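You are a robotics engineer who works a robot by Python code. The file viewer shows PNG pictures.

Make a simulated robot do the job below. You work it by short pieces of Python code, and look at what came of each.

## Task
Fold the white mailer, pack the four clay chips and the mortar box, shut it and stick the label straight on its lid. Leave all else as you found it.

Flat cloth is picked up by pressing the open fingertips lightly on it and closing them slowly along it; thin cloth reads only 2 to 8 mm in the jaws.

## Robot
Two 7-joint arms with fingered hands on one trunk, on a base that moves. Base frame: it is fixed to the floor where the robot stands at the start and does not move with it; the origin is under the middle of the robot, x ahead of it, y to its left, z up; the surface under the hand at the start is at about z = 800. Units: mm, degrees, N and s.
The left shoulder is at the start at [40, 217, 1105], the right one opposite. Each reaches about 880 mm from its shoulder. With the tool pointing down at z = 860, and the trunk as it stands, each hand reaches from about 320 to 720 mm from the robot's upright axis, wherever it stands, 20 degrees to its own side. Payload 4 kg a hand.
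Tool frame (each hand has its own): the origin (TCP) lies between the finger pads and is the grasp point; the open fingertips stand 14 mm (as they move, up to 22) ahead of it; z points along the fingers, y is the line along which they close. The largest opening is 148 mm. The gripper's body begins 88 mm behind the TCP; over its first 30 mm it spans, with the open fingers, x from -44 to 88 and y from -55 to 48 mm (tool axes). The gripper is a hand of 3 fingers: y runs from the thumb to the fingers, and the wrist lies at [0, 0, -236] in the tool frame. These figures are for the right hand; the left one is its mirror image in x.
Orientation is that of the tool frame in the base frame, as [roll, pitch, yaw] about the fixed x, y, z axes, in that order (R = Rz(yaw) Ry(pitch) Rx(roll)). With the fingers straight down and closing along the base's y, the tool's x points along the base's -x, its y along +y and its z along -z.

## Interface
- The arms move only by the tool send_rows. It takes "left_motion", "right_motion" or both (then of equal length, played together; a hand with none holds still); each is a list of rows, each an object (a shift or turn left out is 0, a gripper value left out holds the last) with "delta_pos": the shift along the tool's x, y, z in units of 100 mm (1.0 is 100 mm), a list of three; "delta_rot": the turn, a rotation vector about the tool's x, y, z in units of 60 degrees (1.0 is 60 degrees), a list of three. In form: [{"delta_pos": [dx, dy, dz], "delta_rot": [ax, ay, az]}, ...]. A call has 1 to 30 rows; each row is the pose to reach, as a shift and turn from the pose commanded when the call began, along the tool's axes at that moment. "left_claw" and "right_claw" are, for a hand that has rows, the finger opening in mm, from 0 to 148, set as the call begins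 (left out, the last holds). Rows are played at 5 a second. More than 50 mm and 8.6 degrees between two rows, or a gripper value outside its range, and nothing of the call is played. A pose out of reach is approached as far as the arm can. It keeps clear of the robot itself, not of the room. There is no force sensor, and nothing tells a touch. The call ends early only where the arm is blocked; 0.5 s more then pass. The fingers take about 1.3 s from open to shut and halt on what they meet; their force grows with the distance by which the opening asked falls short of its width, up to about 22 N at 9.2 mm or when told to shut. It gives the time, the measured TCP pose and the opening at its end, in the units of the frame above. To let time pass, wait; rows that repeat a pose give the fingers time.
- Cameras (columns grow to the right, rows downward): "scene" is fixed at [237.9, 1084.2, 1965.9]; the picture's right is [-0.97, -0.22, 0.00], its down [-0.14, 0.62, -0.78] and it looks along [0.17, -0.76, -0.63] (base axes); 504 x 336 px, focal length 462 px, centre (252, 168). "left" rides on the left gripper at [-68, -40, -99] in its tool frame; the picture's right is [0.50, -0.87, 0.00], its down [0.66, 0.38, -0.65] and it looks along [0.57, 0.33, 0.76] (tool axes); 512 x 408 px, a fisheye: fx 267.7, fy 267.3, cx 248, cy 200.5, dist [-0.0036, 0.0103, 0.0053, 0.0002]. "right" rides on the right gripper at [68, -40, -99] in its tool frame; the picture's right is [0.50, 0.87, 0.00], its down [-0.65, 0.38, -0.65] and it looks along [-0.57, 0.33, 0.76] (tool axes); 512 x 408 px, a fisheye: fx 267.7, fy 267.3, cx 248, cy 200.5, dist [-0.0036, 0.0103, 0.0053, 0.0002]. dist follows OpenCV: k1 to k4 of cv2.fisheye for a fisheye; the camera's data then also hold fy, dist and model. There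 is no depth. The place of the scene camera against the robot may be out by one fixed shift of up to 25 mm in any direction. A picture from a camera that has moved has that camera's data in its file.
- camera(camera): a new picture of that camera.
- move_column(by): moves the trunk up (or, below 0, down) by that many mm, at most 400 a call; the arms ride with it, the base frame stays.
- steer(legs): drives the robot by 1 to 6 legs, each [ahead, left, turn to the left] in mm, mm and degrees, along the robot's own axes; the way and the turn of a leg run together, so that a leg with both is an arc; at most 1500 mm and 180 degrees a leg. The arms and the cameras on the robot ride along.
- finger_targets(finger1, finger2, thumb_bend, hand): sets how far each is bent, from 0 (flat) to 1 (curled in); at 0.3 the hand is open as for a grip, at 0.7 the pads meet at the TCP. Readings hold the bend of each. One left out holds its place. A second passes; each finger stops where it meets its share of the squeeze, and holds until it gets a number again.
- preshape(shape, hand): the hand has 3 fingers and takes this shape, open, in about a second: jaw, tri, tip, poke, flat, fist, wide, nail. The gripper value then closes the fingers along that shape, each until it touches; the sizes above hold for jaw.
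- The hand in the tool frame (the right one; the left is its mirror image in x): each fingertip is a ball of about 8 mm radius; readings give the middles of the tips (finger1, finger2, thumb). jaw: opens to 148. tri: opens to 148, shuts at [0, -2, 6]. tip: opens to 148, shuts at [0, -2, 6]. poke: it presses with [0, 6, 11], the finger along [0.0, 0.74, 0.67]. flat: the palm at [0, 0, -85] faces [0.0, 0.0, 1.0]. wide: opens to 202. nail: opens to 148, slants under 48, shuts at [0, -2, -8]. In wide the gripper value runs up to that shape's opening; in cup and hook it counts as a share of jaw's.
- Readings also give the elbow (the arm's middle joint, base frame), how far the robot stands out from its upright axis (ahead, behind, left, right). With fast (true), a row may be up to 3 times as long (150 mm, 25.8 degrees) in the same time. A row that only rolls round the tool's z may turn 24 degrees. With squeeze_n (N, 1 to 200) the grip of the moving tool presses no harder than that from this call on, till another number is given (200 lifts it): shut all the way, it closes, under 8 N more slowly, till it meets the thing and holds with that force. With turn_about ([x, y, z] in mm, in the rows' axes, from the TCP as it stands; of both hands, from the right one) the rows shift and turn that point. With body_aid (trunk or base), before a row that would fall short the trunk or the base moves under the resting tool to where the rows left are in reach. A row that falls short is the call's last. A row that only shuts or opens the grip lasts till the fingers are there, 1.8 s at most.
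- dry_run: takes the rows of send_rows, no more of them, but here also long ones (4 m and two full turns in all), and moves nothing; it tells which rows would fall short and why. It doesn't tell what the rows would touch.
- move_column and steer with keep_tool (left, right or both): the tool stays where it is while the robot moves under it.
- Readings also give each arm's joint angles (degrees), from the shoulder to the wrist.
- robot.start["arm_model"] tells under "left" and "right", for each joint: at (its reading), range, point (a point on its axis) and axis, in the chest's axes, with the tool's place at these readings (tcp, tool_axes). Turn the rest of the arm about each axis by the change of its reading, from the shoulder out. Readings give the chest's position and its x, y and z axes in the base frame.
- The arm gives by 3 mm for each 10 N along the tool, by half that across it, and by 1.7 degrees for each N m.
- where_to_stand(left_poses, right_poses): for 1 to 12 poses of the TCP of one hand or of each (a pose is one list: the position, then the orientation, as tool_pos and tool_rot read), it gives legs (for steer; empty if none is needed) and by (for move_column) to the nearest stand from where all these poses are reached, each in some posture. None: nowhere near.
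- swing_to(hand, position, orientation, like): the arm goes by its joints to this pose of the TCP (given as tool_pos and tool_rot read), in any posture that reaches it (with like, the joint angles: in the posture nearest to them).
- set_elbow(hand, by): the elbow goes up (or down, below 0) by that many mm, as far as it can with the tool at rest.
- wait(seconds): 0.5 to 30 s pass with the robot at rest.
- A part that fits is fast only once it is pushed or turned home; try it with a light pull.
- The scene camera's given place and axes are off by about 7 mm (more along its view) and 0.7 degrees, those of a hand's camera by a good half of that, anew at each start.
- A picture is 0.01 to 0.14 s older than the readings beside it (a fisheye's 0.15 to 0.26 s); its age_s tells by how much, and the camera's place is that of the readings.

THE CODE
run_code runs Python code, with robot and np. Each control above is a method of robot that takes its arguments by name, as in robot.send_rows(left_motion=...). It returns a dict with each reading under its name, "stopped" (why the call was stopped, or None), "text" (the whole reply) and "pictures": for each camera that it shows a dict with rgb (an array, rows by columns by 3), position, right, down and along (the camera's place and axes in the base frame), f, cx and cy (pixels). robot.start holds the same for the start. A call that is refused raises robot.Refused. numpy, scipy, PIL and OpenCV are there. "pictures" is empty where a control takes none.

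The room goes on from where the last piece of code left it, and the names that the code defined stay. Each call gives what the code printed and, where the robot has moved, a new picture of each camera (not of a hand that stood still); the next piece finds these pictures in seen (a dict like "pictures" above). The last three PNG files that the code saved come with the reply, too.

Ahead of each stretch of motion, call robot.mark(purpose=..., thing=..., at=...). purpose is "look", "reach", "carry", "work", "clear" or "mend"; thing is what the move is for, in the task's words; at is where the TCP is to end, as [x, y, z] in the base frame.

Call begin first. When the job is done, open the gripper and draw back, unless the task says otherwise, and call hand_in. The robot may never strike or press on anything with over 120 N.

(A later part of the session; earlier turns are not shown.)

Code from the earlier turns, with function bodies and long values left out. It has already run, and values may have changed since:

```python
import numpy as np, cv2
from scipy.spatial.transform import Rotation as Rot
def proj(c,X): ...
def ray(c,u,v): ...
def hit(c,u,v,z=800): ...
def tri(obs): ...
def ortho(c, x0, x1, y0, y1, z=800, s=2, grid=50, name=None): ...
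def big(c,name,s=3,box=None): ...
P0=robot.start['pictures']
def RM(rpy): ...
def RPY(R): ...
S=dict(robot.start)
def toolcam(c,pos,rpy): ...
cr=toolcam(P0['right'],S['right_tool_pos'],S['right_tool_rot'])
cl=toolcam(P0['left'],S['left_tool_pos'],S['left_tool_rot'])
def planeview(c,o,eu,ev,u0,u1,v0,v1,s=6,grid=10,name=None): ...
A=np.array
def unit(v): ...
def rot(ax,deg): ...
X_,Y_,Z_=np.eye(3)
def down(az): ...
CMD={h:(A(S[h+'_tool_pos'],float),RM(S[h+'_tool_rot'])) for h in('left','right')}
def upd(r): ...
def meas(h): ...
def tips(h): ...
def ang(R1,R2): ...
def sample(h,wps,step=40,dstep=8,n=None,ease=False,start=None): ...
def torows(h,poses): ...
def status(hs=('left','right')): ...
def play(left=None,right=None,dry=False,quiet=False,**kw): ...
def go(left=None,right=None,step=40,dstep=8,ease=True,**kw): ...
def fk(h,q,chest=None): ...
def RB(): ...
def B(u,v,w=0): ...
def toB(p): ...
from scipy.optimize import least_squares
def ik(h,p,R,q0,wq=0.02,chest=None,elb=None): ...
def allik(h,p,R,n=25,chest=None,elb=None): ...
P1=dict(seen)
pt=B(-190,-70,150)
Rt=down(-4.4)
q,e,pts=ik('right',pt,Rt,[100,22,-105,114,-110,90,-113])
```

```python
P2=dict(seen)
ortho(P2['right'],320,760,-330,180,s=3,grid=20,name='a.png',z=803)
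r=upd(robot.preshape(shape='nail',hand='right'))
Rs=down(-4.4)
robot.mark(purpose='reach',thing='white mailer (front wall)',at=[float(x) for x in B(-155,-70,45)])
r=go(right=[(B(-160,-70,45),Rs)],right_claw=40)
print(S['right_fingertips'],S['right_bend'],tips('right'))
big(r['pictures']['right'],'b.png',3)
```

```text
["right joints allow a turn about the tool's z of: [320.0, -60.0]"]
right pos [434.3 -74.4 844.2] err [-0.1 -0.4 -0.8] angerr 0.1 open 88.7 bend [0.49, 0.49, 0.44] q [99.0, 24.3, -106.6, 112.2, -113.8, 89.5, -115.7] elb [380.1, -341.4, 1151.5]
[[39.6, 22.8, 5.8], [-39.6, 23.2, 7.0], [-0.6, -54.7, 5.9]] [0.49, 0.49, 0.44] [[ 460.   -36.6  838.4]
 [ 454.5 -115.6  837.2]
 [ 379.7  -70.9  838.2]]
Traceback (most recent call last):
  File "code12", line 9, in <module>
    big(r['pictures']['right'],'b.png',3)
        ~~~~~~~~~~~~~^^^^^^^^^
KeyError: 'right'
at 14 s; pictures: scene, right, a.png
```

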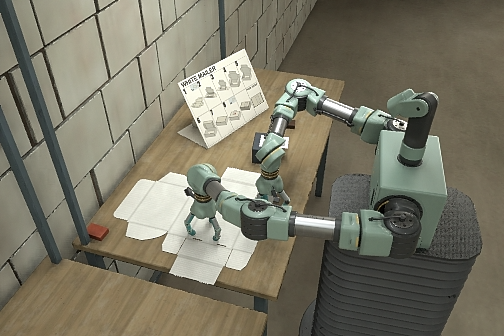

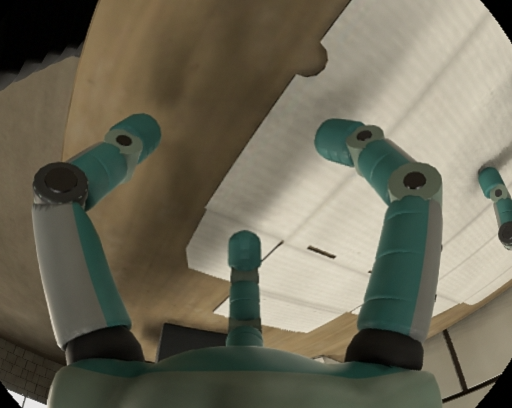

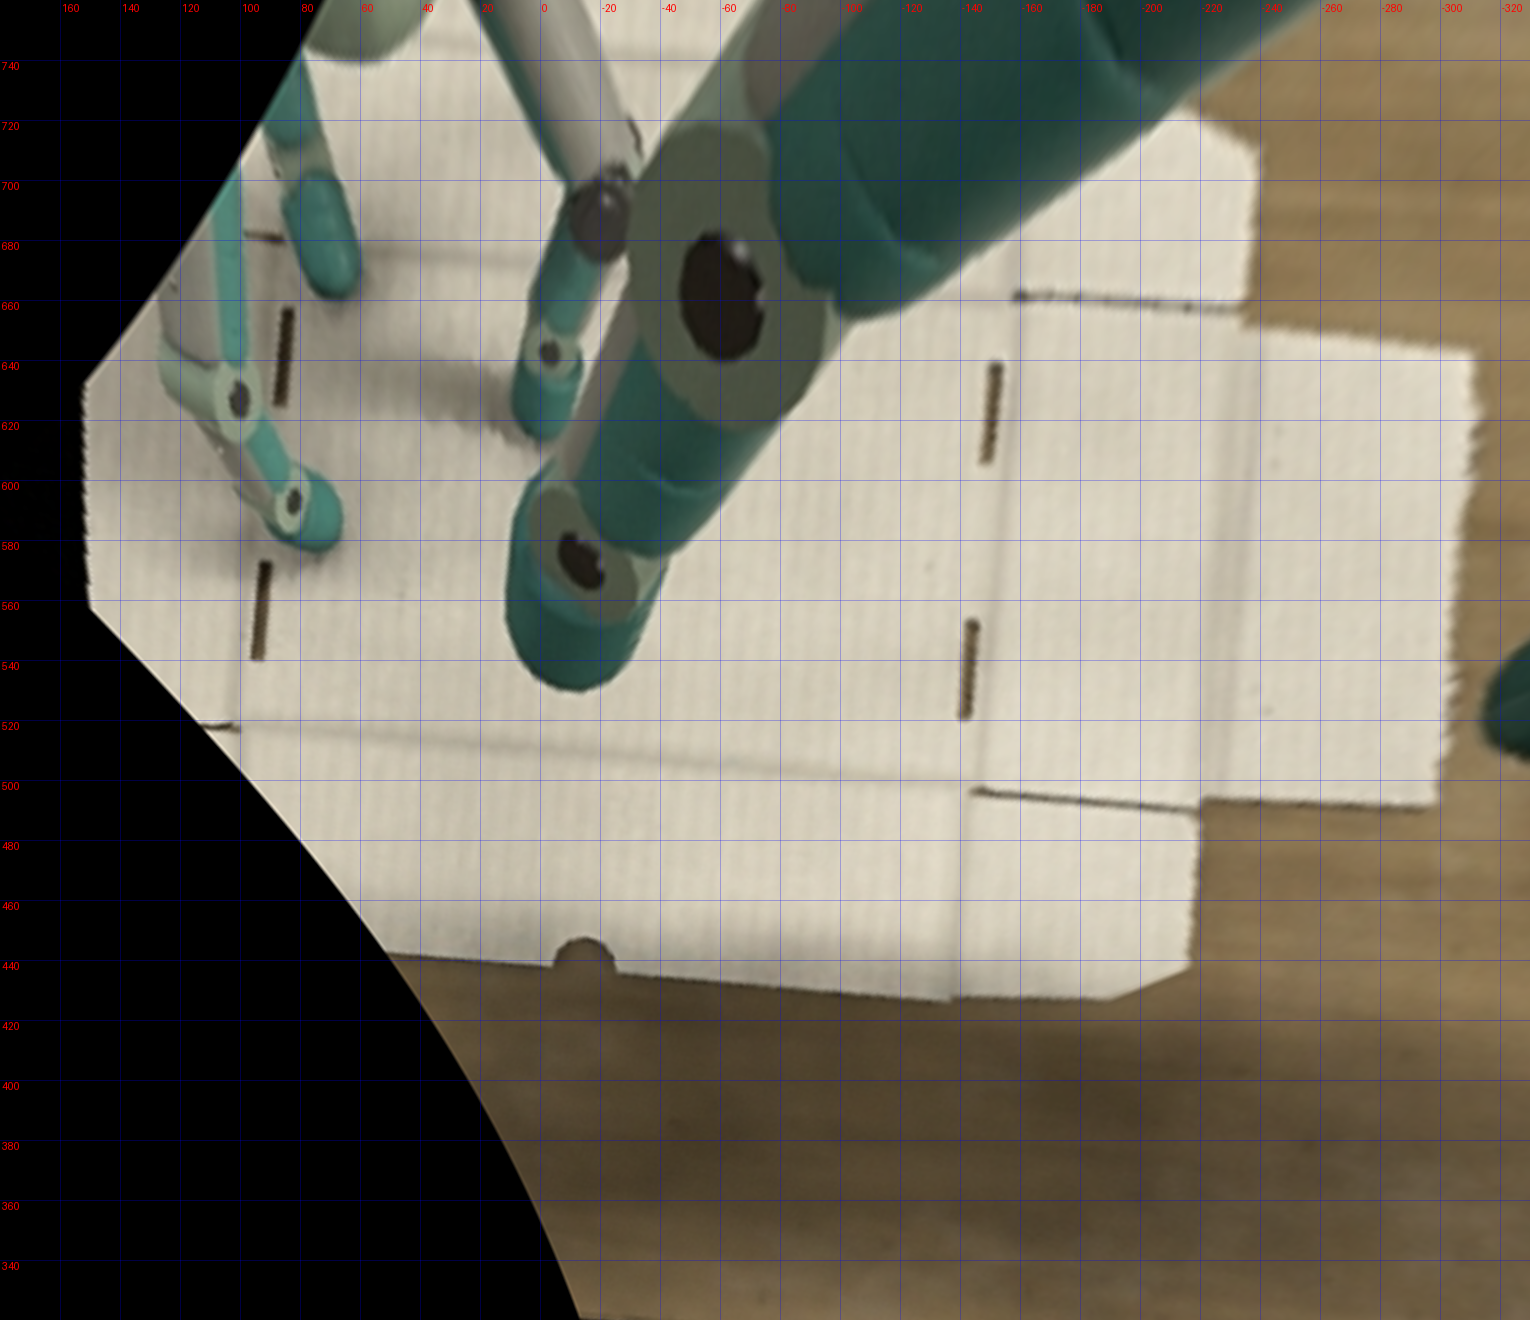

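```python
def cam(n):
    r=robot.camera(camera=n); upd(r); return r['pictures'][n]
r=robot.camera(camera='right'); print(r['text']); c=r['pictures']['right']
big(c,'b.png',3)
```

```text
taken
at 15 s; pictures: b.png
```

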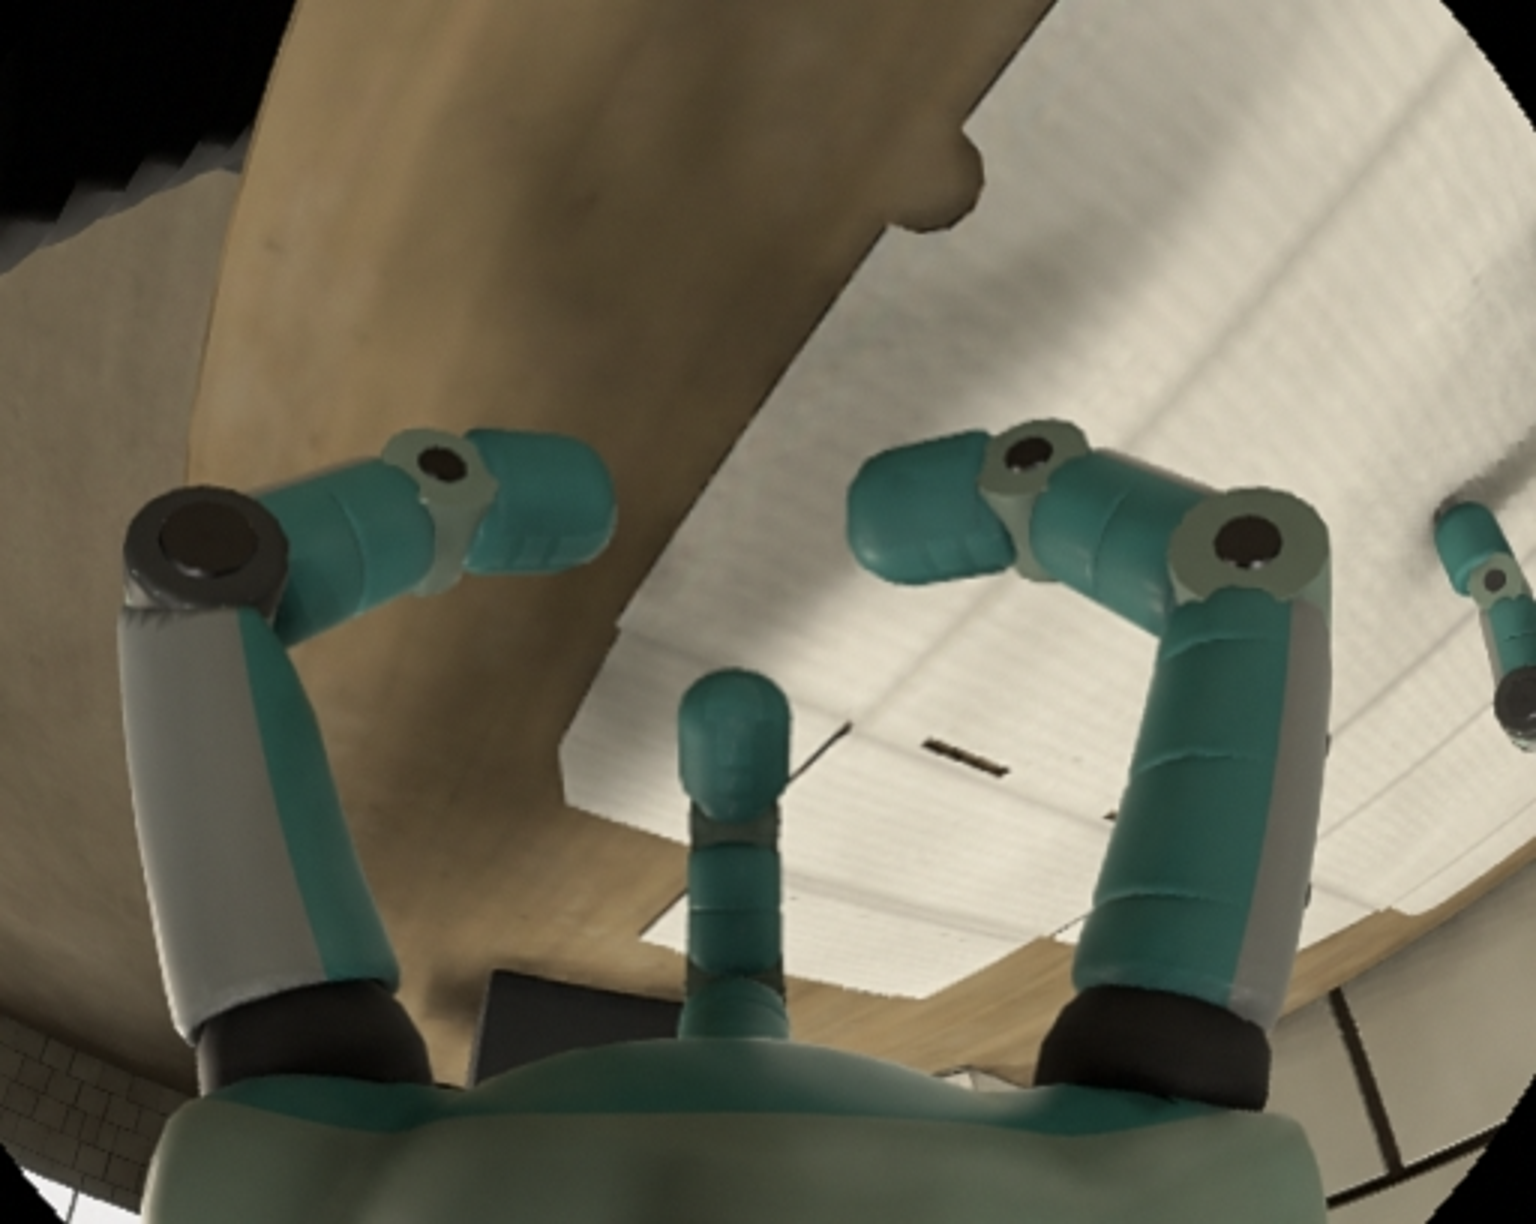

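```python
P3={'right':c}
def fo(c,x1,y1,s,z,d): return (c,{k:proj(c,[x1-v[1]/s,y1-v[0]/s,z]) for k,v in d.items()})
obs=[('left',)+fo(P0['left'],730,290,3,802,dict(L1f=(551,550),L1b=(559,450),L2f=(573,290),cFL=(534,620),nL=(856,862),nR=(918,867),fwL=(517,833),fwR=(1257,894),eFL=(290,759),eFR=(1491,862),lfF=(72,557))),
('left',)+fo(P1['left'],860,290,3,802,dict(L2f=(574,692),cFL=(538,1017),cBL=(577,520),fwL=(520,1228),fwR=(1257,1293),lfF=(79,957),lfB=(110,505),eBL=(356,341))),
('right',)+fo(P2['right'],760,180,3,803,dict(L1f=(257,660),L1b=(265,561),L2f=(280,406),L2b=(288,307),cFL=(240,729),cBL=(283,239),nL=(553,966),nR=(617,972),fwR=(950,1001),cFR=(970,792),R1f=(964,719),R1b=(972,620),R2f=(986,464),R2b=(996,363),cBR=(1013,296),eFR=(1190,966),rfF=(1438,803),rfB=(1476,352))),
('right',)+fo(P0['right'],1020,160,2,802,dict(R1f=(605,983),R1b=(611,918),R2f=(620,811),R2b=(625,744),cFR=(610,1031),cBR=(638,699),rfF=(916,1043),rfB=(941,740),eFR=(752,1148))),
('right',c,{k:A(v)/3-1/3 for k,v in dict(nL=(963,130),nR=(888,225),fwR=(616,628),cFR=(851,727),R1f=(925,744),R1b=(1007,771),eFR=(565,800),rfF=(640,938),rfB=(922,998)).items()}),
('scene',)+fo(P1['scene'],1050,320,2,802,dict(lfF=(106,1004),lfB=(133,708),eFL=(250,1138),rfF=(1207,1087),rfB=(1232,790),L1f=(421,997),L1b=(427,935),L2f=(434,827),L2b=(440,760),eBL=(290,601)))]
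def corr(c,x):
    M=np.stack([c['right'],c['down'],c['along']],1); d=dict(c)
    d['position']=c['position']+M@x[:3]; M2=M@Rot.from_rotvec(np.radians(x[3:6])).as_matrix()
    d['right'],d['down'],d['along']=M2.T; return d
names=sorted({k for o in obs for k in o[2]})
init={k:np.mean([hit(o[1],*o[2][k],802)[:2] for o in obs if k in o[2]],0) for k in names}
ci={'left':0,'right':6,'scene':12}
# finger joint discs in the start pictures (thumb: mid, distal; finger1: mid, distal)
fr=A([(194,540),(242,364),(1274,542),(1225,366)])/3-1/3
fl=A([(1280,551),(1239,363),(172,554),(226,369)])/3-1/3
def res(x):
    r=[]; z=x[18]; pts=x[25:].reshape(-1,2)
    for n,cc,d in obs:
        c2=corr(cc,x[ci[n]:ci[n]+6])
        for k,uv in d.items(): r+=list((proj(c2,np.r_[pts[names.index(k)],z])-uv)/0.7)
    for n,s in(('left',1),('right',1),('scene',3)):
        r+=list(x[ci[n]:ci[n]+3]/(3*s))+list(x[ci[n]+3:ci[n]+6]/0.4)
    f=x[19:25].reshape(2,3)
    th=A([[f[i,0],-f[i,1],f[i,2]] for i in range(2)])
    d1=A([np.cos(np.pi/6),.5,0]); n1=A([.5,-np.cos(np.pi/6),0])
    f1=A([d1*f[i,1]+n1*f[i,0]+Z_*f[i,2] for i in range(2)])
    Q=np.r_[th,f1]
    r+=list((proj(corr(cr,x[6:12]),Q)-fr).ravel()/3)
    r+=list((proj(corr(cl,x[0:6]),Q*[-1,1,1])-fl).ravel()/3)
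    r+=list((f[:,0]-9)/2)
    return A(r)
x0=np.r_[np.zeros(18),802,9,66,-44,9,78,-14,A([init[k] for k in names]).ravel()]
sol=least_squares(res,x0); x=sol.x
np.set_printoptions(precision=2)
print('rms',np.sqrt(np.mean(sol.fun**2)),'max',np.abs(sol.fun).max()); print(x[:18].reshape(3,6),x[18],x[19:25])
cov=np.linalg.inv(sol.jac.T@sol.jac); print('sd',np.sqrt(np.diag(cov))[:19])
CAL={n:x[ci[n]:ci[n]+6].copy() for n in ci}
PT=dict(zip(names,x[25:].reshape(-1,2)))
cen=np.mean([PT[k] for k in('cFL','cFR','cBL','cBR')],0)
d=(PT['cFL']+PT['cBL']-PT['cFR']-PT['cBR']); yaw=np.degrees(np.arctan2(-d[0],d[1])); print(cen,yaw)
BOX=dict(c=np.r_[cen,800.],yaw=yaw)
for k in names: print(k,toB(np.r_[PT[k],800])[:2])
np.set_printoptions(precision=1)
```

```text
rms 0.5476710231185663 max 1.9446788264742818
[[ 3.71 -3.4  -0.23 -0.44  0.31  0.16]
 [ 1.17  0.54 -2.15  0.23  0.47  0.08]
 [ 2.9  -3.82  1.5   0.09  0.27  0.19]] 802.7422408211853 [  9.13  67.1  -45.35   9.    78.77 -14.01]
sd [0.61 1.5  1.65 0.16 0.15 0.1  0.62 1.47 1.67 0.09 0.1  0.11 6.44 6.51 6.3  0.22 0.22 0.27 2.16]
[593.29 -24.84] -4.606920097362659
L1b [-26.04 119.96]
L1f [-59.21 120.04]
L2b [ 60.98 119.79]
L2f [ 26.54 119.57]
R1b [ -26.56 -117.96]
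R1f [ -59.53 -118.88]
R2b [  60.19 -119.73]
R2f [  26.38 -119.46]
cBL [ 82.73 123.02]
cBR [  83.32 -123.77]
cFL [-82.73 123.74]
cFR [ -83.32 -123.  ]
eBL [134.76 198.95]
eFL [-135.13  200.49]
eFR [-137.1  -198.68]
fwL [-153.36  124.1 ]
fwR [-154.22 -121.64]
lfB [ 75.07 274.93]
lfF [-74.59 276.38]
nL [-153.52   12.37]
nR [-154.15   -9.54]
rfB [  75.57 -277.45]
rfF [ -75.98 -276.99]
at 15 s; pictures: none, as the robot has not moved
```

```python
def cam(n):
    r=robot.camera(camera=n); return corr(r['pictures'][n],CAL[n])
def U(): return RB()[:,0]
def V(): return RB()[:,1]
def tcp_for(pt,R,off): return A(pt,float)-R@A(off,float)
Rs=rot(V(),-18)@down(BOX['yaw']); print(Rs[:,2])
th=A([0,-28,2.])
pl,Rl=CMD['left']
robot.mark(purpose='reach',thing='white mailer (front wall)',at=[float(x) for x in tcp_for(B(-170,-65,20),Rs,th)])
r=go(right=[(tcp_for(B(-170,-65,20),Rs,th),Rs)],left=[(pl+A([0,0,2.5]),Rl)],step=20,dstep=6)
print(S['right_fingertips'],S['right_bend'],toB(tips('right')))
c=cam('right'); big(c,'b.png',5,(110,80,380,300))
planeview(toolcam(c,S['right_tool_pos'],S['right_tool_rot']),[0,0,0],[0,-1,0],[0,0,1],-20,100,-80,30,name='a.png')
```

```text
[ 0.3 -0.  -1. ]
["left joints allow a turn about the tool's z of: [90.0, -270.0]", "right joints allow a turn about the tool's z of: [300.0, -100.0]"]
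left pos [625.   51.9 818.8] err [0.4 0.1 5.3] angerr 0.2 open 75.2 bend [0.5, 0.5, 0.5] q [88.2, 6.7, -97.7, 52.7, -117.3, 99.1, -78.8] elb [408.9, 233.0, 1090.1]
right pos [442.6 -77.2 830.2] err [-1.9  0.9 -0.4] angerr 0.3 open 39.9 bend [0.64, 0.63, 0.52] q [99.9, 23.0, -112.5, 124.8, -137.8, 89.4, -95.6] elb [386.1, -333.3, 1156.7]
[[24.0, 13.3, -8.3], [-24.0, 14.0, -9.1], [0.2, -27.7, -7.8]] [0.64, 0.63, 0.52] [[-136.   -40.3   42.3]
 [-135.5  -88.3   43.1]
 [-174.7  -64.1   29. ]]
at 16 s; pictures: scene, right, b.png, a.png
```

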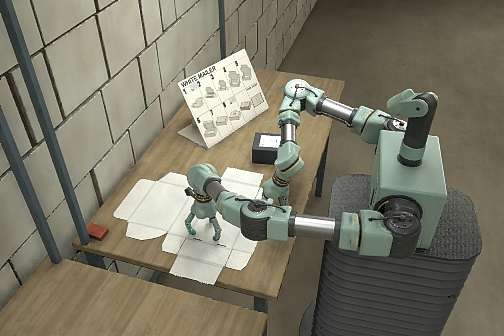

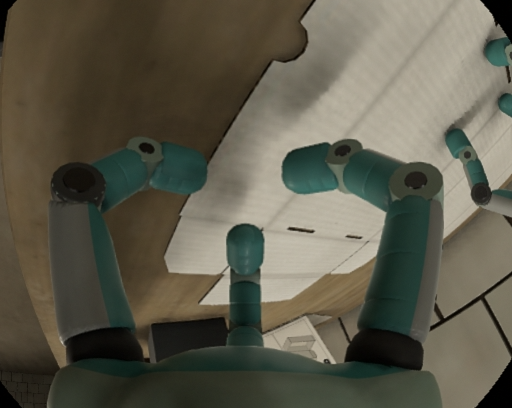

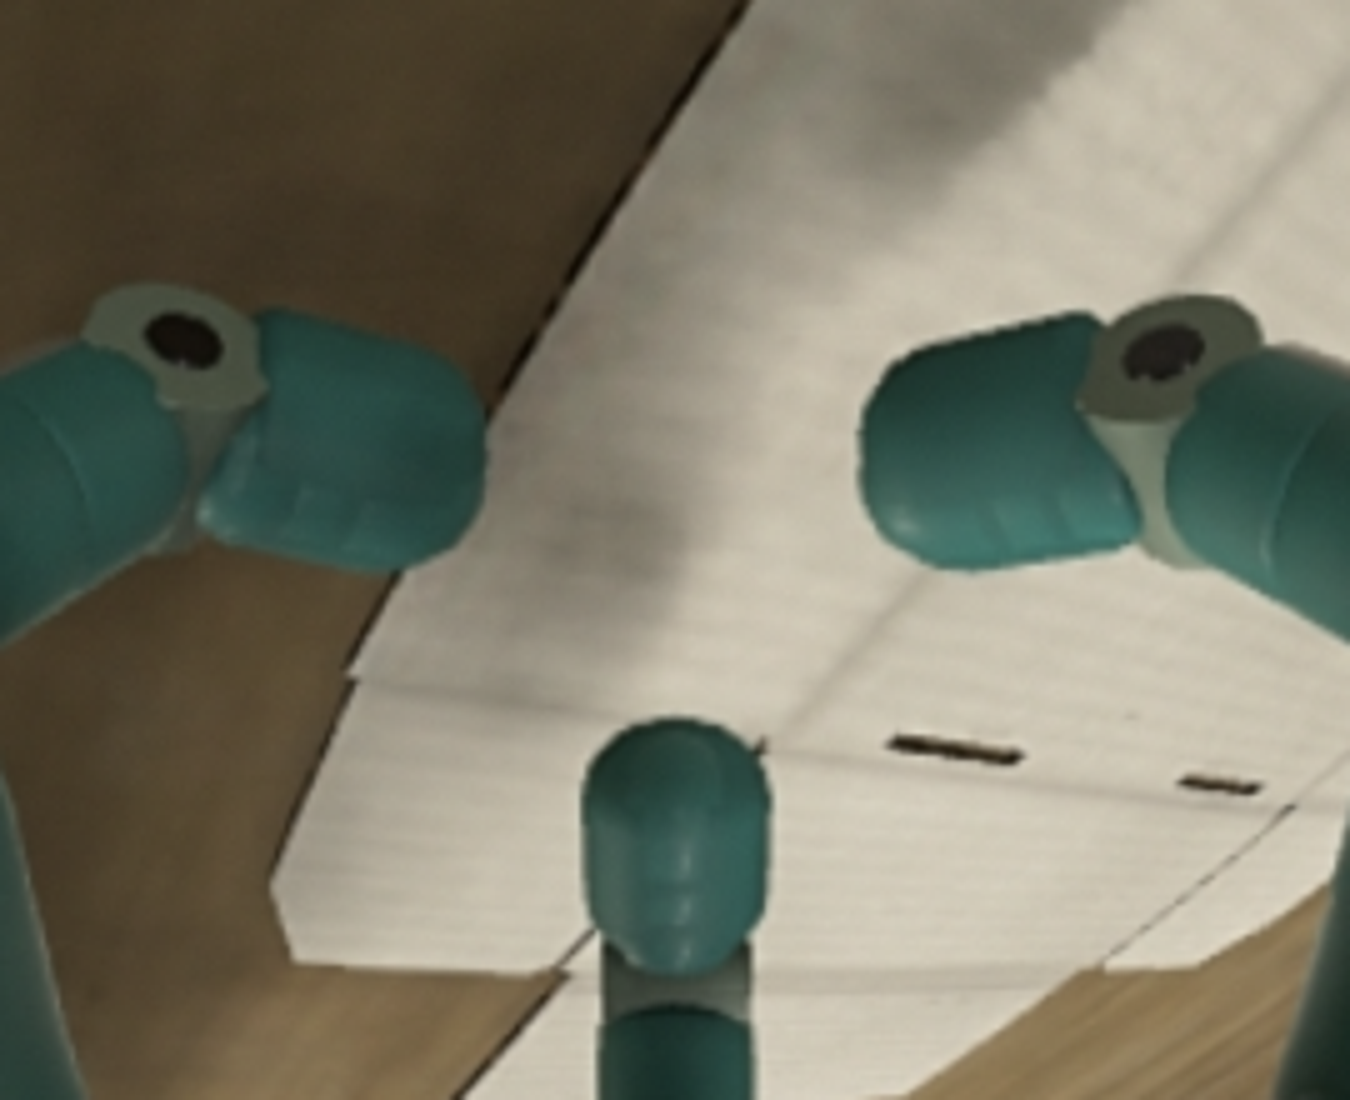

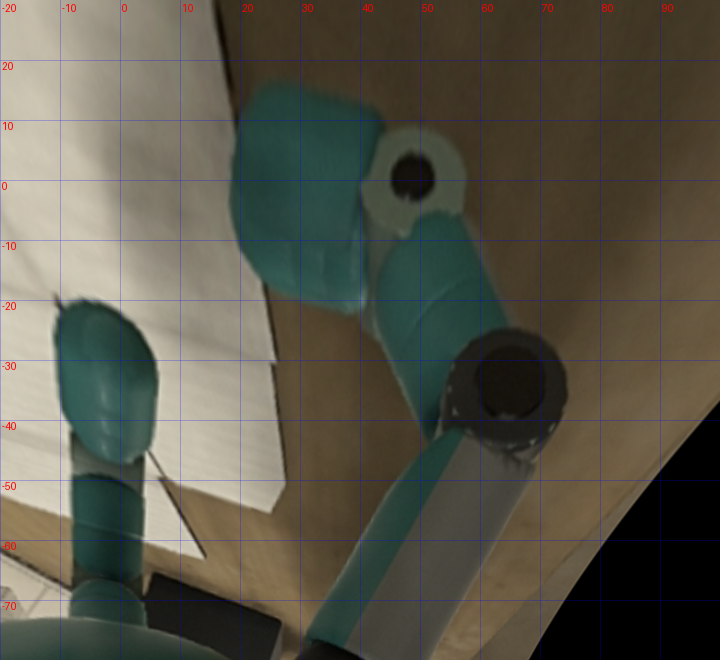

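```python
Rs=rot(V(),-5)@down(BOX['yaw'])
th=A([0,-27.7,-8.])
robot.mark(purpose='reach',thing='white mailer (front wall)',at=[float(x) for x in tcp_for(B(-172,-65,8),Rs,th)])
ps=sample('right',[(tcp_for(B(-172,-65,16),Rs,th),Rs)],n=3)+[(tcp_for(B(-172,-65,w),Rs,th),Rs) for w in(11,8)]
r=play(right=ps)
print(S['right_fingertips'],S['right_bend'],toB(tips('right')))
c=cam('right'); big(c,'b.png',5,(110,80,380,300))
```

```text
["right joints allow a turn about the tool's z of: [310.0, -70.0]"]
right pos [445.2 -77.8 802.3] err [ 0.4  0.3 -0.1] angerr 0.2 open 39.9 bend [0.64, 0.63, 0.52] q [95.7, 23.9, -110.6, 113.6, -122.9, 84.9, -109.0] elb [383.3, -339.2, 1131.5]
[[23.8, 14.0, -8.4], [-24.0, 14.0, -9.1], [0.2, -27.7, -7.8]] [0.64, 0.63, 0.52] [[-130.2  -40.9   12. ]
 [-130.2  -88.7   12.6]
 [-171.6  -64.5    7.6]]
at 18 s; pictures: scene, right, b.png
```

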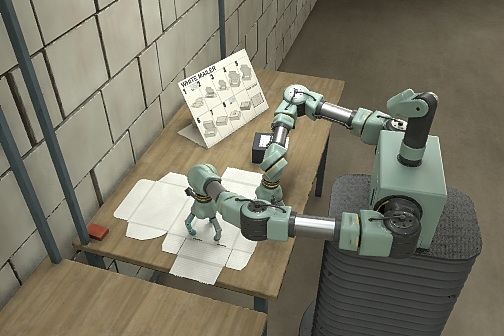

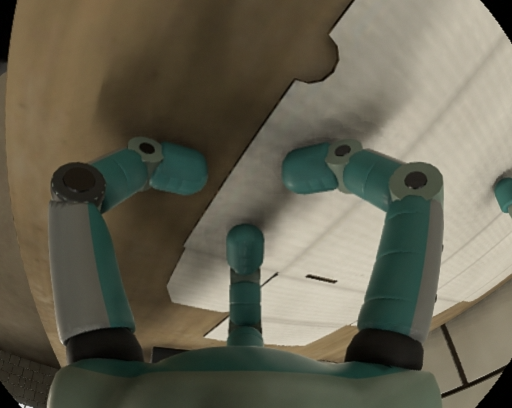

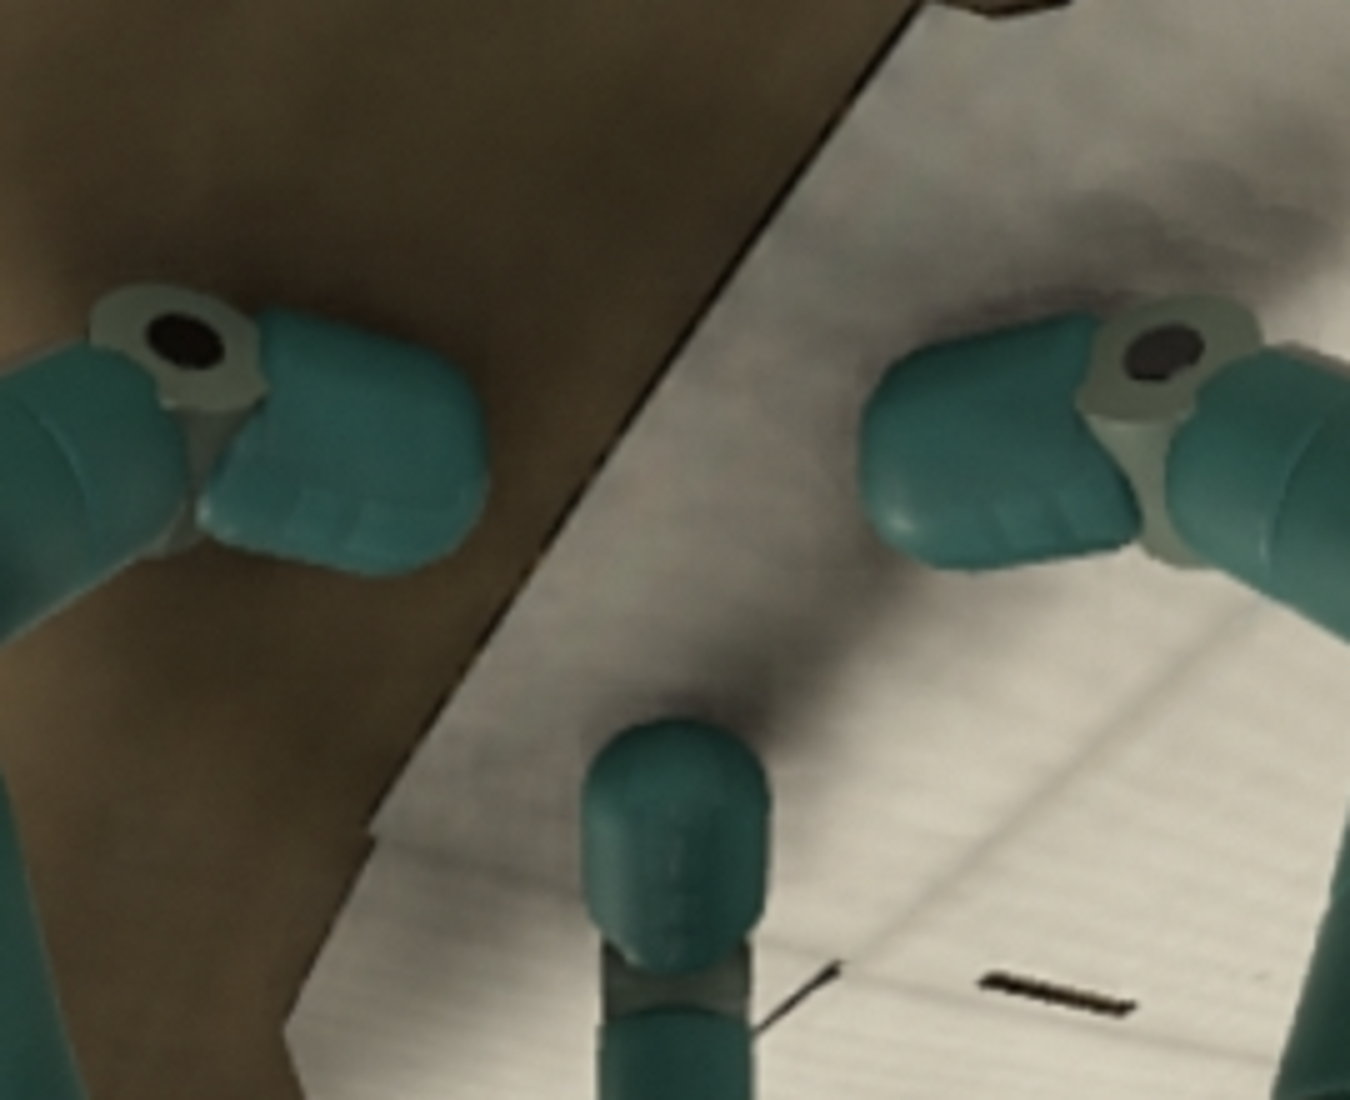

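```python
r=play(right=[(tcp_for(B(-170,-65,w),Rs,th),Rs) for w in(5.5,3)])
print(S['right_fingertips'],S['right_bend'],toB(tips('right')))
c=cam('right'); big(c,'b.png',5,(110,80,380,300))
ortho(c,380,600,-240,40,s=5,grid=10,name='a.png',z=802.7)
```

```text
["right joints allow a turn about the tool's z of: [310.0, -70.0]"]
right pos [446.  -79.2 801.3] err [-0.8 -1.   3.9] angerr 0.3 open 41.4 bend [0.64, 0.64, 0.52] q [95.5, 23.8, -110.7, 113.0, -122.7, 84.6, -109.6] elb [386.2, -336.6, 1129.2]
[[24.9, 12.3, -8.6], [-24.0, 14.0, -9.1], [0.1, -27.7, -9.3]] [0.64, 0.64, 0.52] [[-131.1  -41.1   11. ]
 [-129.2  -90.    11.6]
 [-170.9  -66.     8.1]]
at 19 s; pictures: scene, b.png, a.png
```

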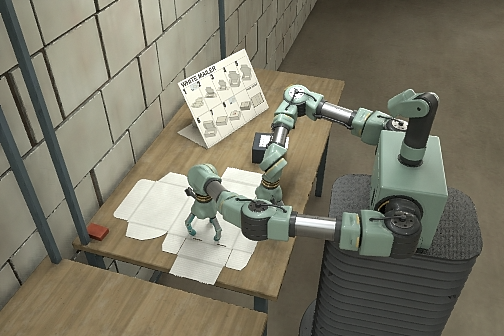

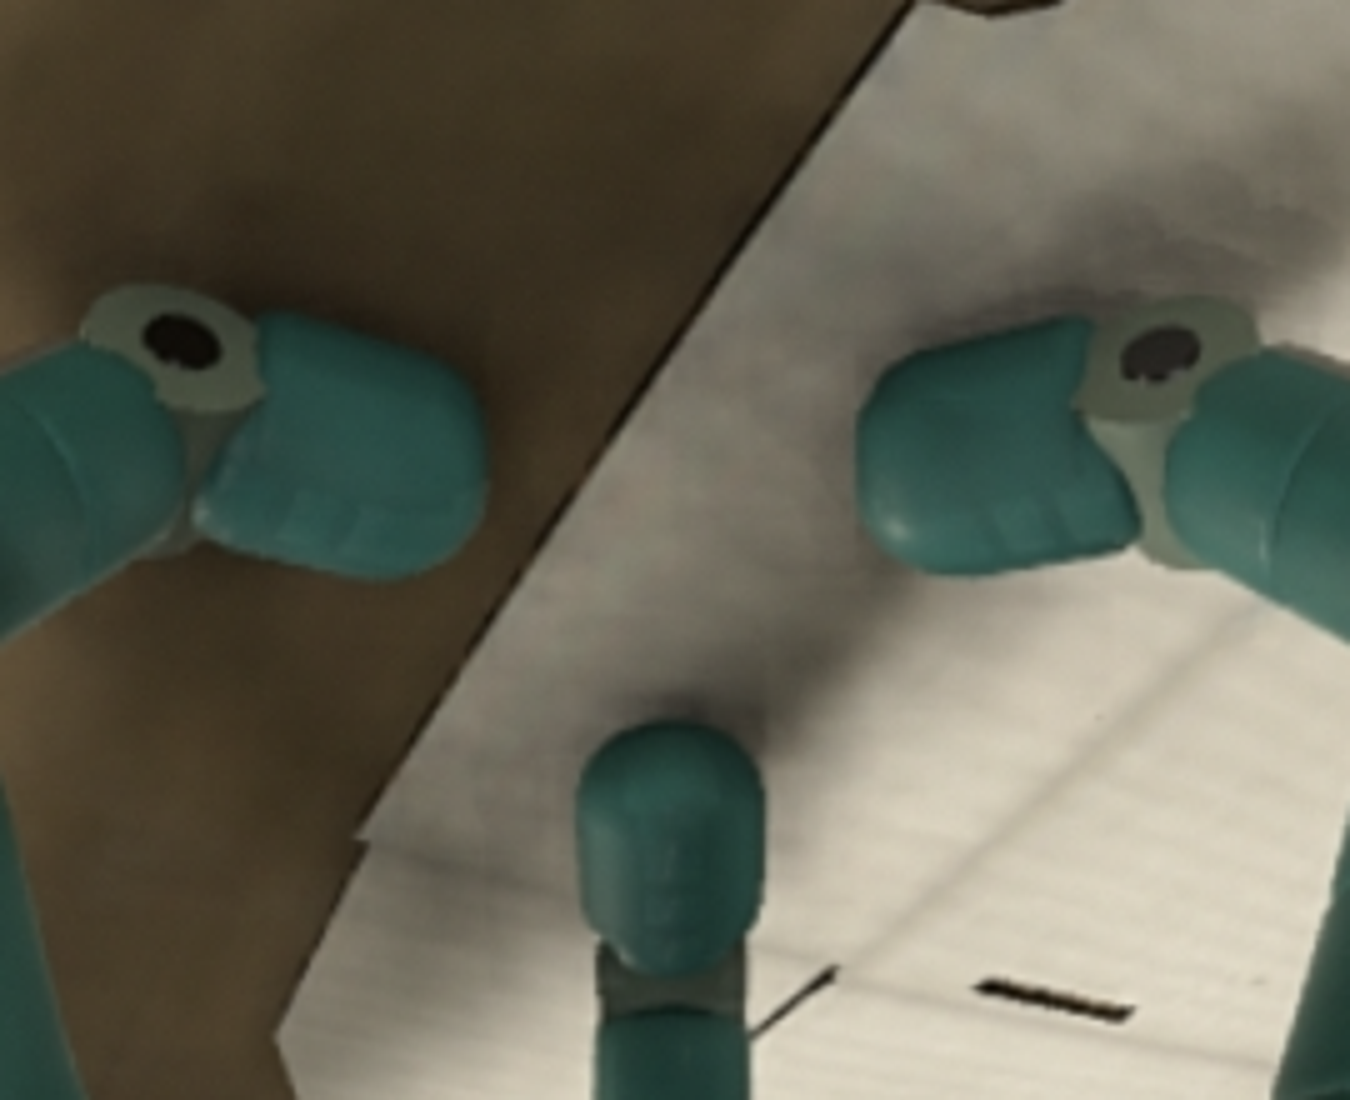

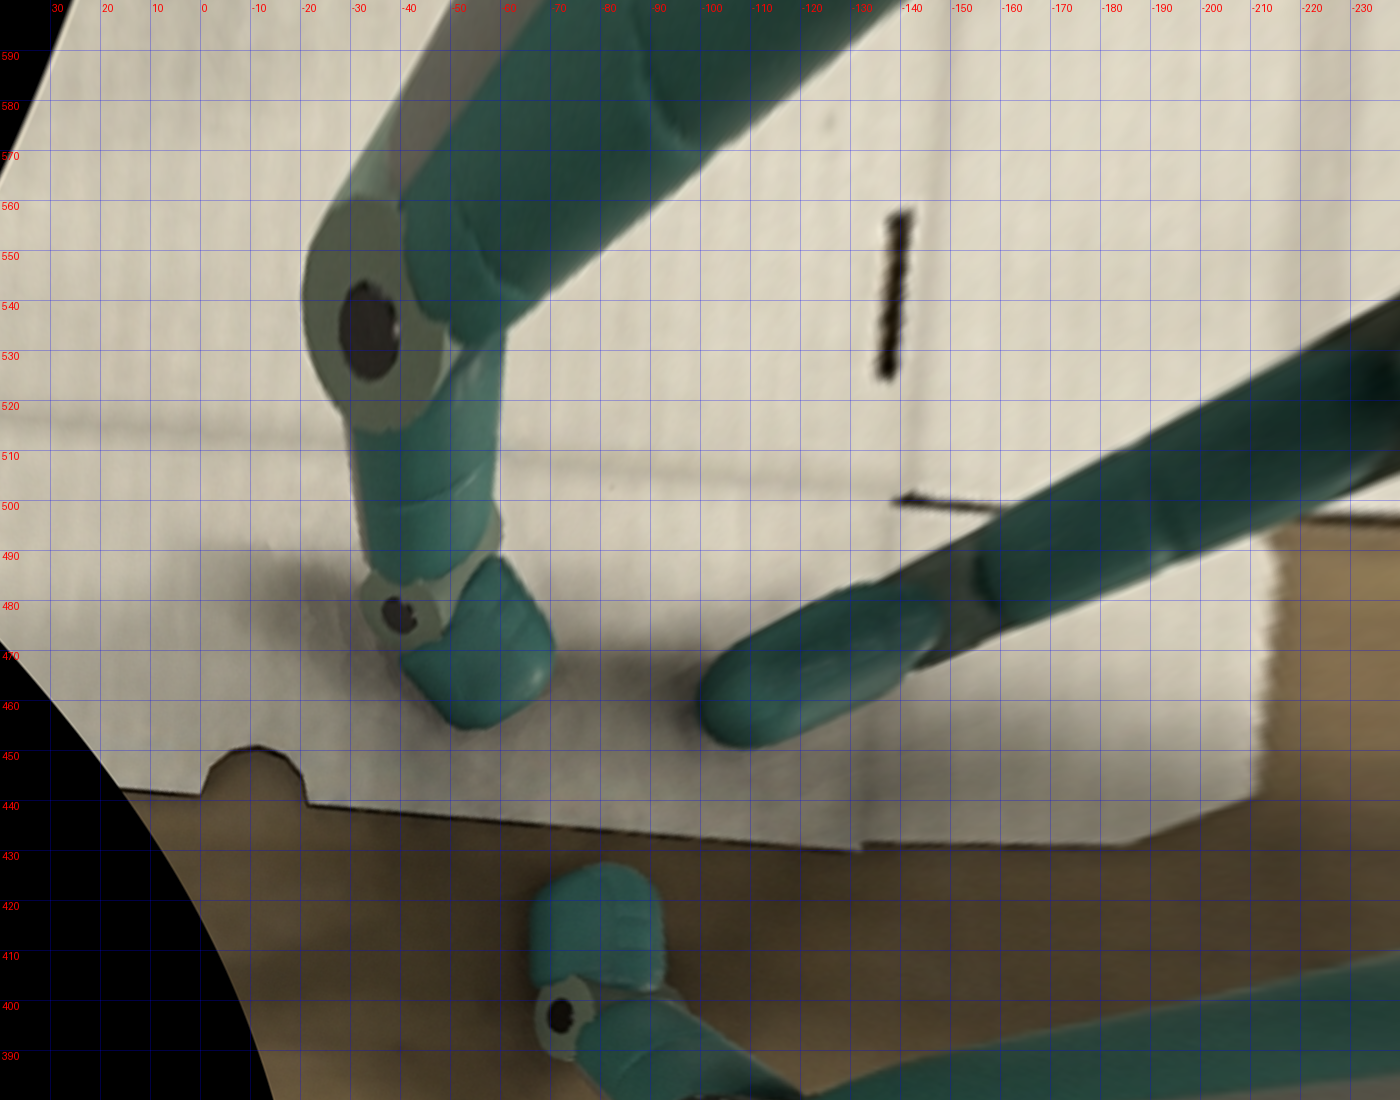

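```python
Rs=rot(V(),-7)@down(BOX['yaw'])
robot.mark(purpose='work',thing='white mailer (front wall)',at=[float(x) for x in tcp_for(B(-155,-65,5.5),Rs,th)])
r=play(right=[(tcp_for(B(u,-65,5.5),Rs,th),Rs) for u in(-167,-163,-159,-155)])
print(S['right_fingertips'],S['right_bend'],toB(tips('right'))); status(['left'])
c=cam('right'); big(c,'b.png',5,(110,80,380,300))
ortho(c,380,600,-240,40,s=5,grid=10,name='a.png',z=802.7)
```

```text
["right joints allow a turn about the tool's z of: [310.0, -70.0]"]
right pos [458.9 -78.2 802.5] err [-3.   1.3  1.6] angerr 0.7 open 40.1 bend [0.63, 0.63, 0.52] q [95.9, 23.4, -110.8, 111.2, -122.8, 84.2, -110.7] elb [387.3, -335.1, 1131.2]
[[23.9, 13.8, -7.8], [-23.4, 13.4, -7.8], [-0.1, -30.0, -7.0]] [0.63, 0.63, 0.52] [[-117.   -40.1   11.9]
 [-117.1  -87.4   11.7]
 [-160.3  -64.3    6.1]]
left pos [624.4  52.7 818.7] err [-0.2  0.9  5.2] angerr 0.2 open 76.1 bend [0.49, 0.49, 0.5] q [88.1, 6.7, -97.7, 52.7, -117.3, 99.1, -78.8] elb [405.7, 228.8, 1092.9]
at 20 s; pictures: scene, right, b.png, a.png
```

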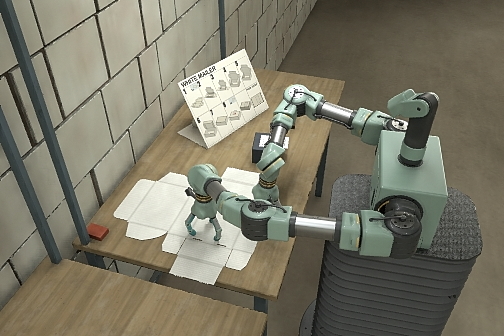

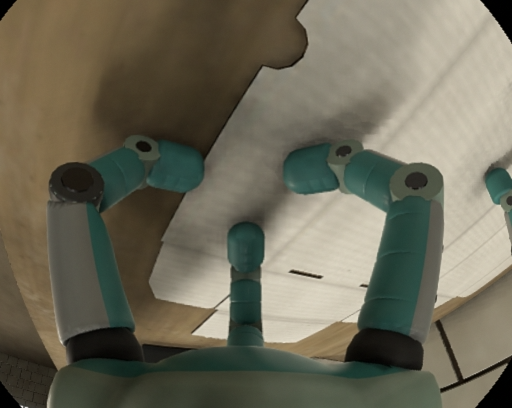

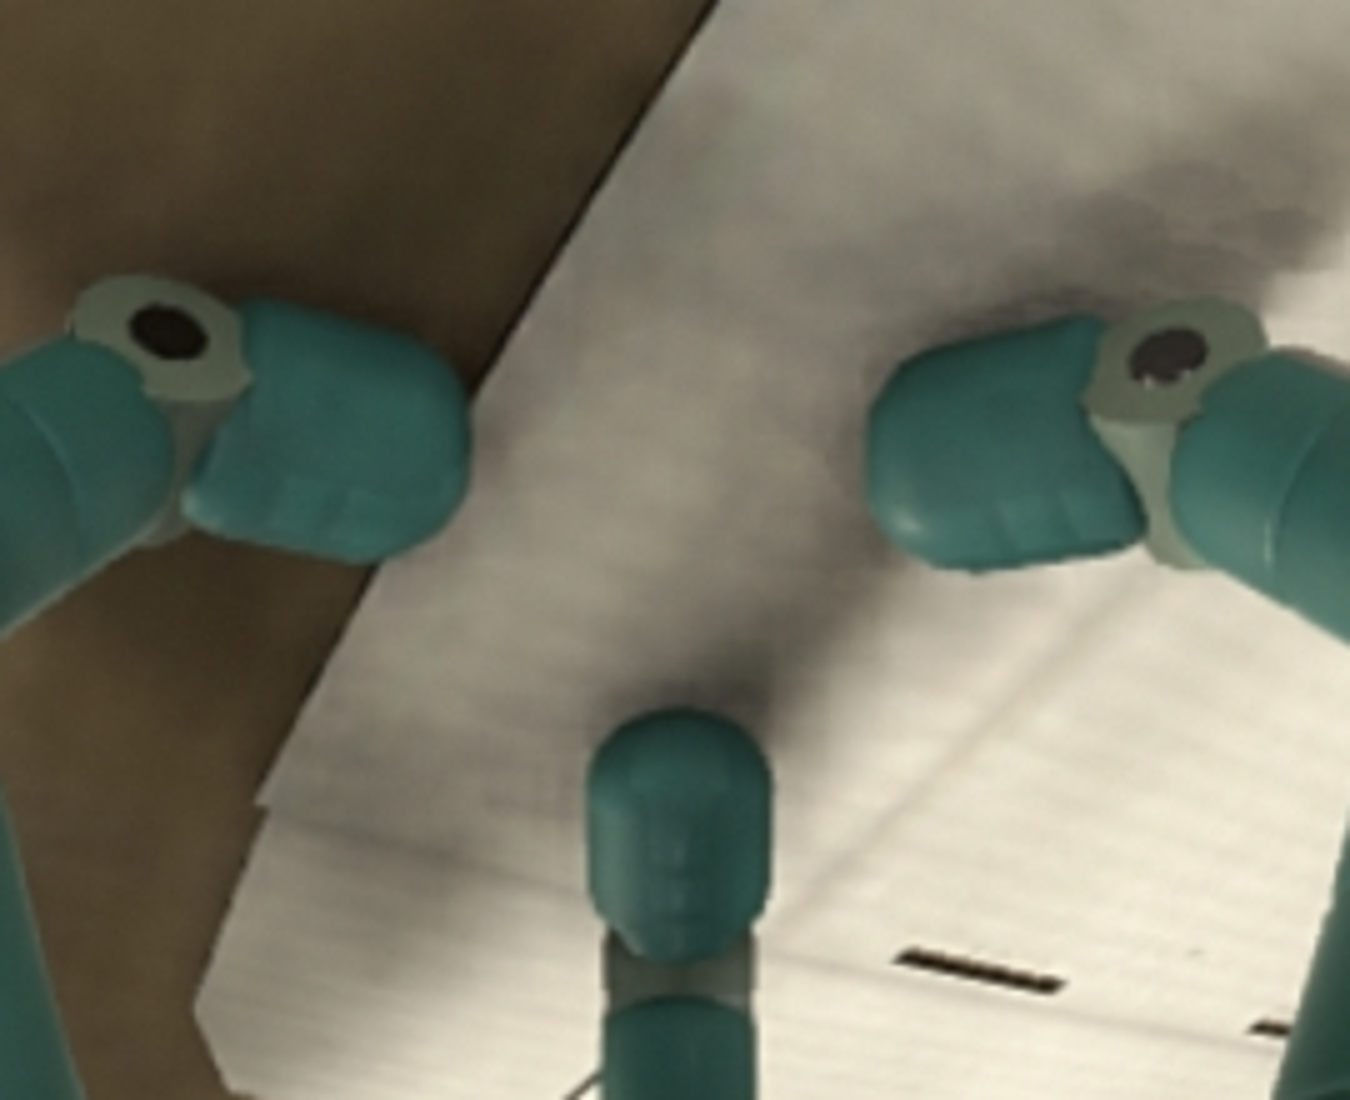

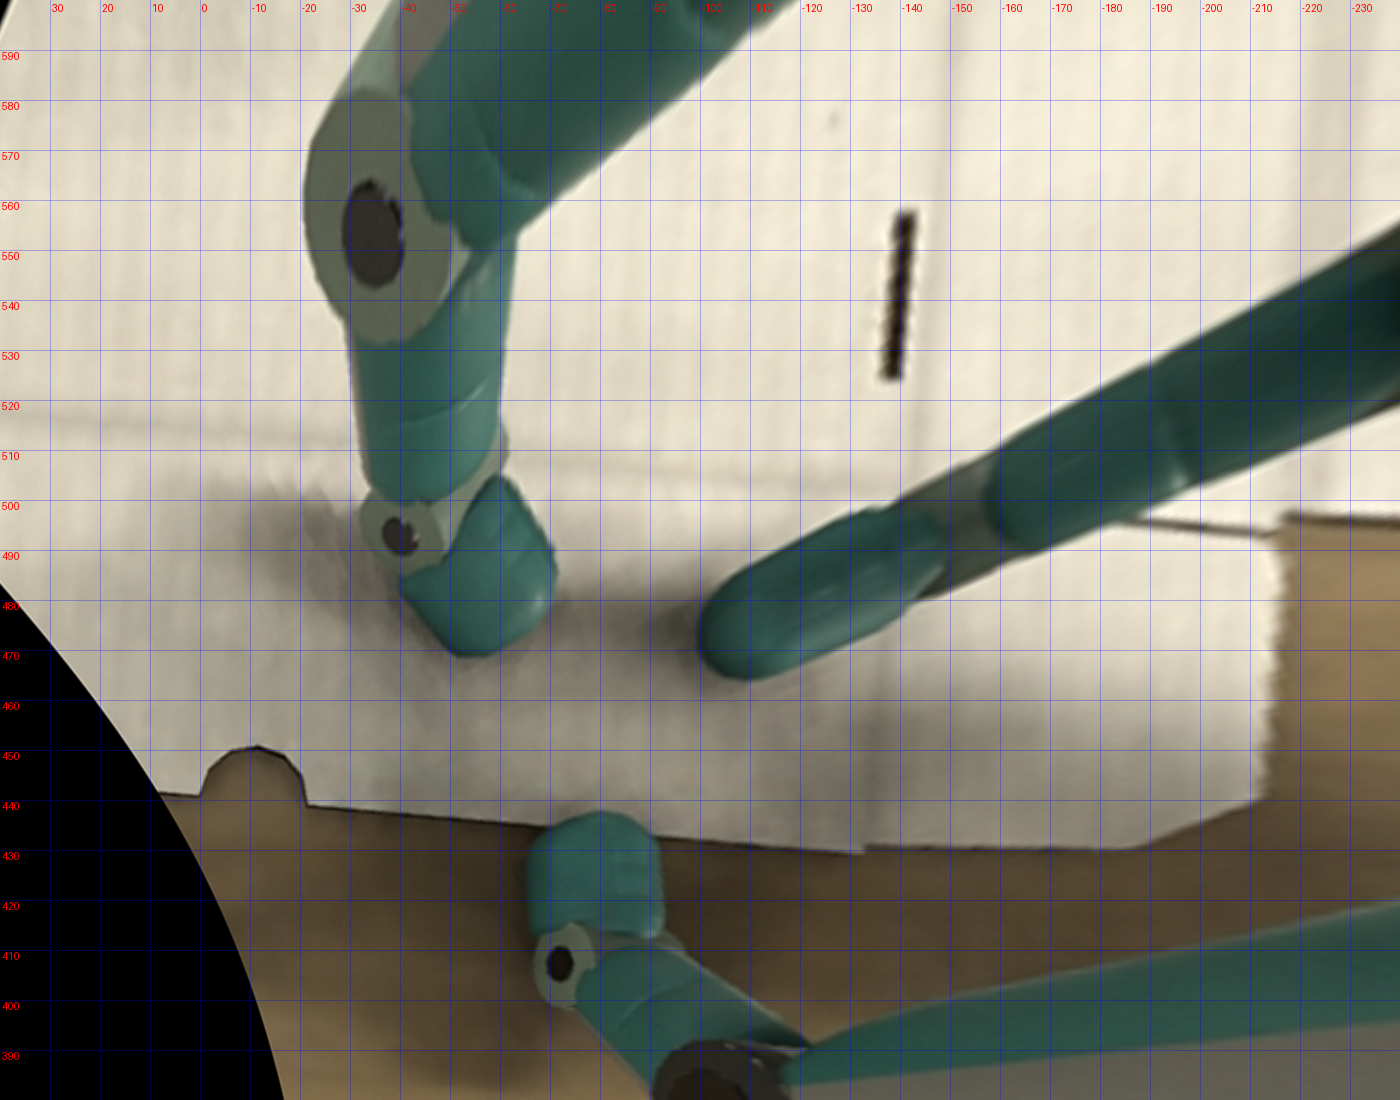

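```python
def arcF(deg,rad,off):
    # point rad from the front crease along the wall, off on its outer (under) side
    a=np.radians(deg)
    return -83-rad*np.cos(a)-off*np.sin(a), 2+rad*np.sin(a)-off*np.cos(a)
ps=[]
for a in(3,7,12,18):
    u,w=arcF(a,72,-3.5); ps.append((tcp_for(B(u,-65,w),Rs,th),Rs))
robot.mark(purpose='work',thing='white mailer (front wall)',at=[float(x) for x in ps[-1][0]])
r=play(right=ps)
print(S['right_fingertips'],S['right_bend'],toB(tips('right'))); status(['left'])
c=cam('right'); big(c,'b.png',3)
```

```text
["right joints allow a turn about the tool's z of: [320.0, -70.0]"]
right pos [465.3 -78.7 823.2] err [-1.2  1.1  0.2] angerr 0.5 open 39.6 bend [0.63, 0.64, 0.52] q [98.2, 24.0, -110.0, 111.1, -120.9, 85.2, -112.4] elb [383.6, -342.9, 1145.1]
[[23.9, 13.8, -7.8], [-23.4, 13.4, -7.8], [0.0, -27.3, -8.2]] [0.63, 0.64, 0.52] [[-110.6  -40.    32.6]
 [-110.7  -87.3   32.4]
 [-151.3  -64.1   28.2]]
left pos [624.7  52.3 818.7] err [0.1 0.5 5.2] angerr 0.2 open 74.9 bend [0.5, 0.5, 0.5] q [88.2, 6.7, -97.7, 52.8, -117.3, 99.3, -78.7] elb [405.7, 228.8, 1092.9]
at 22 s; pictures: scene, right, b.png
```

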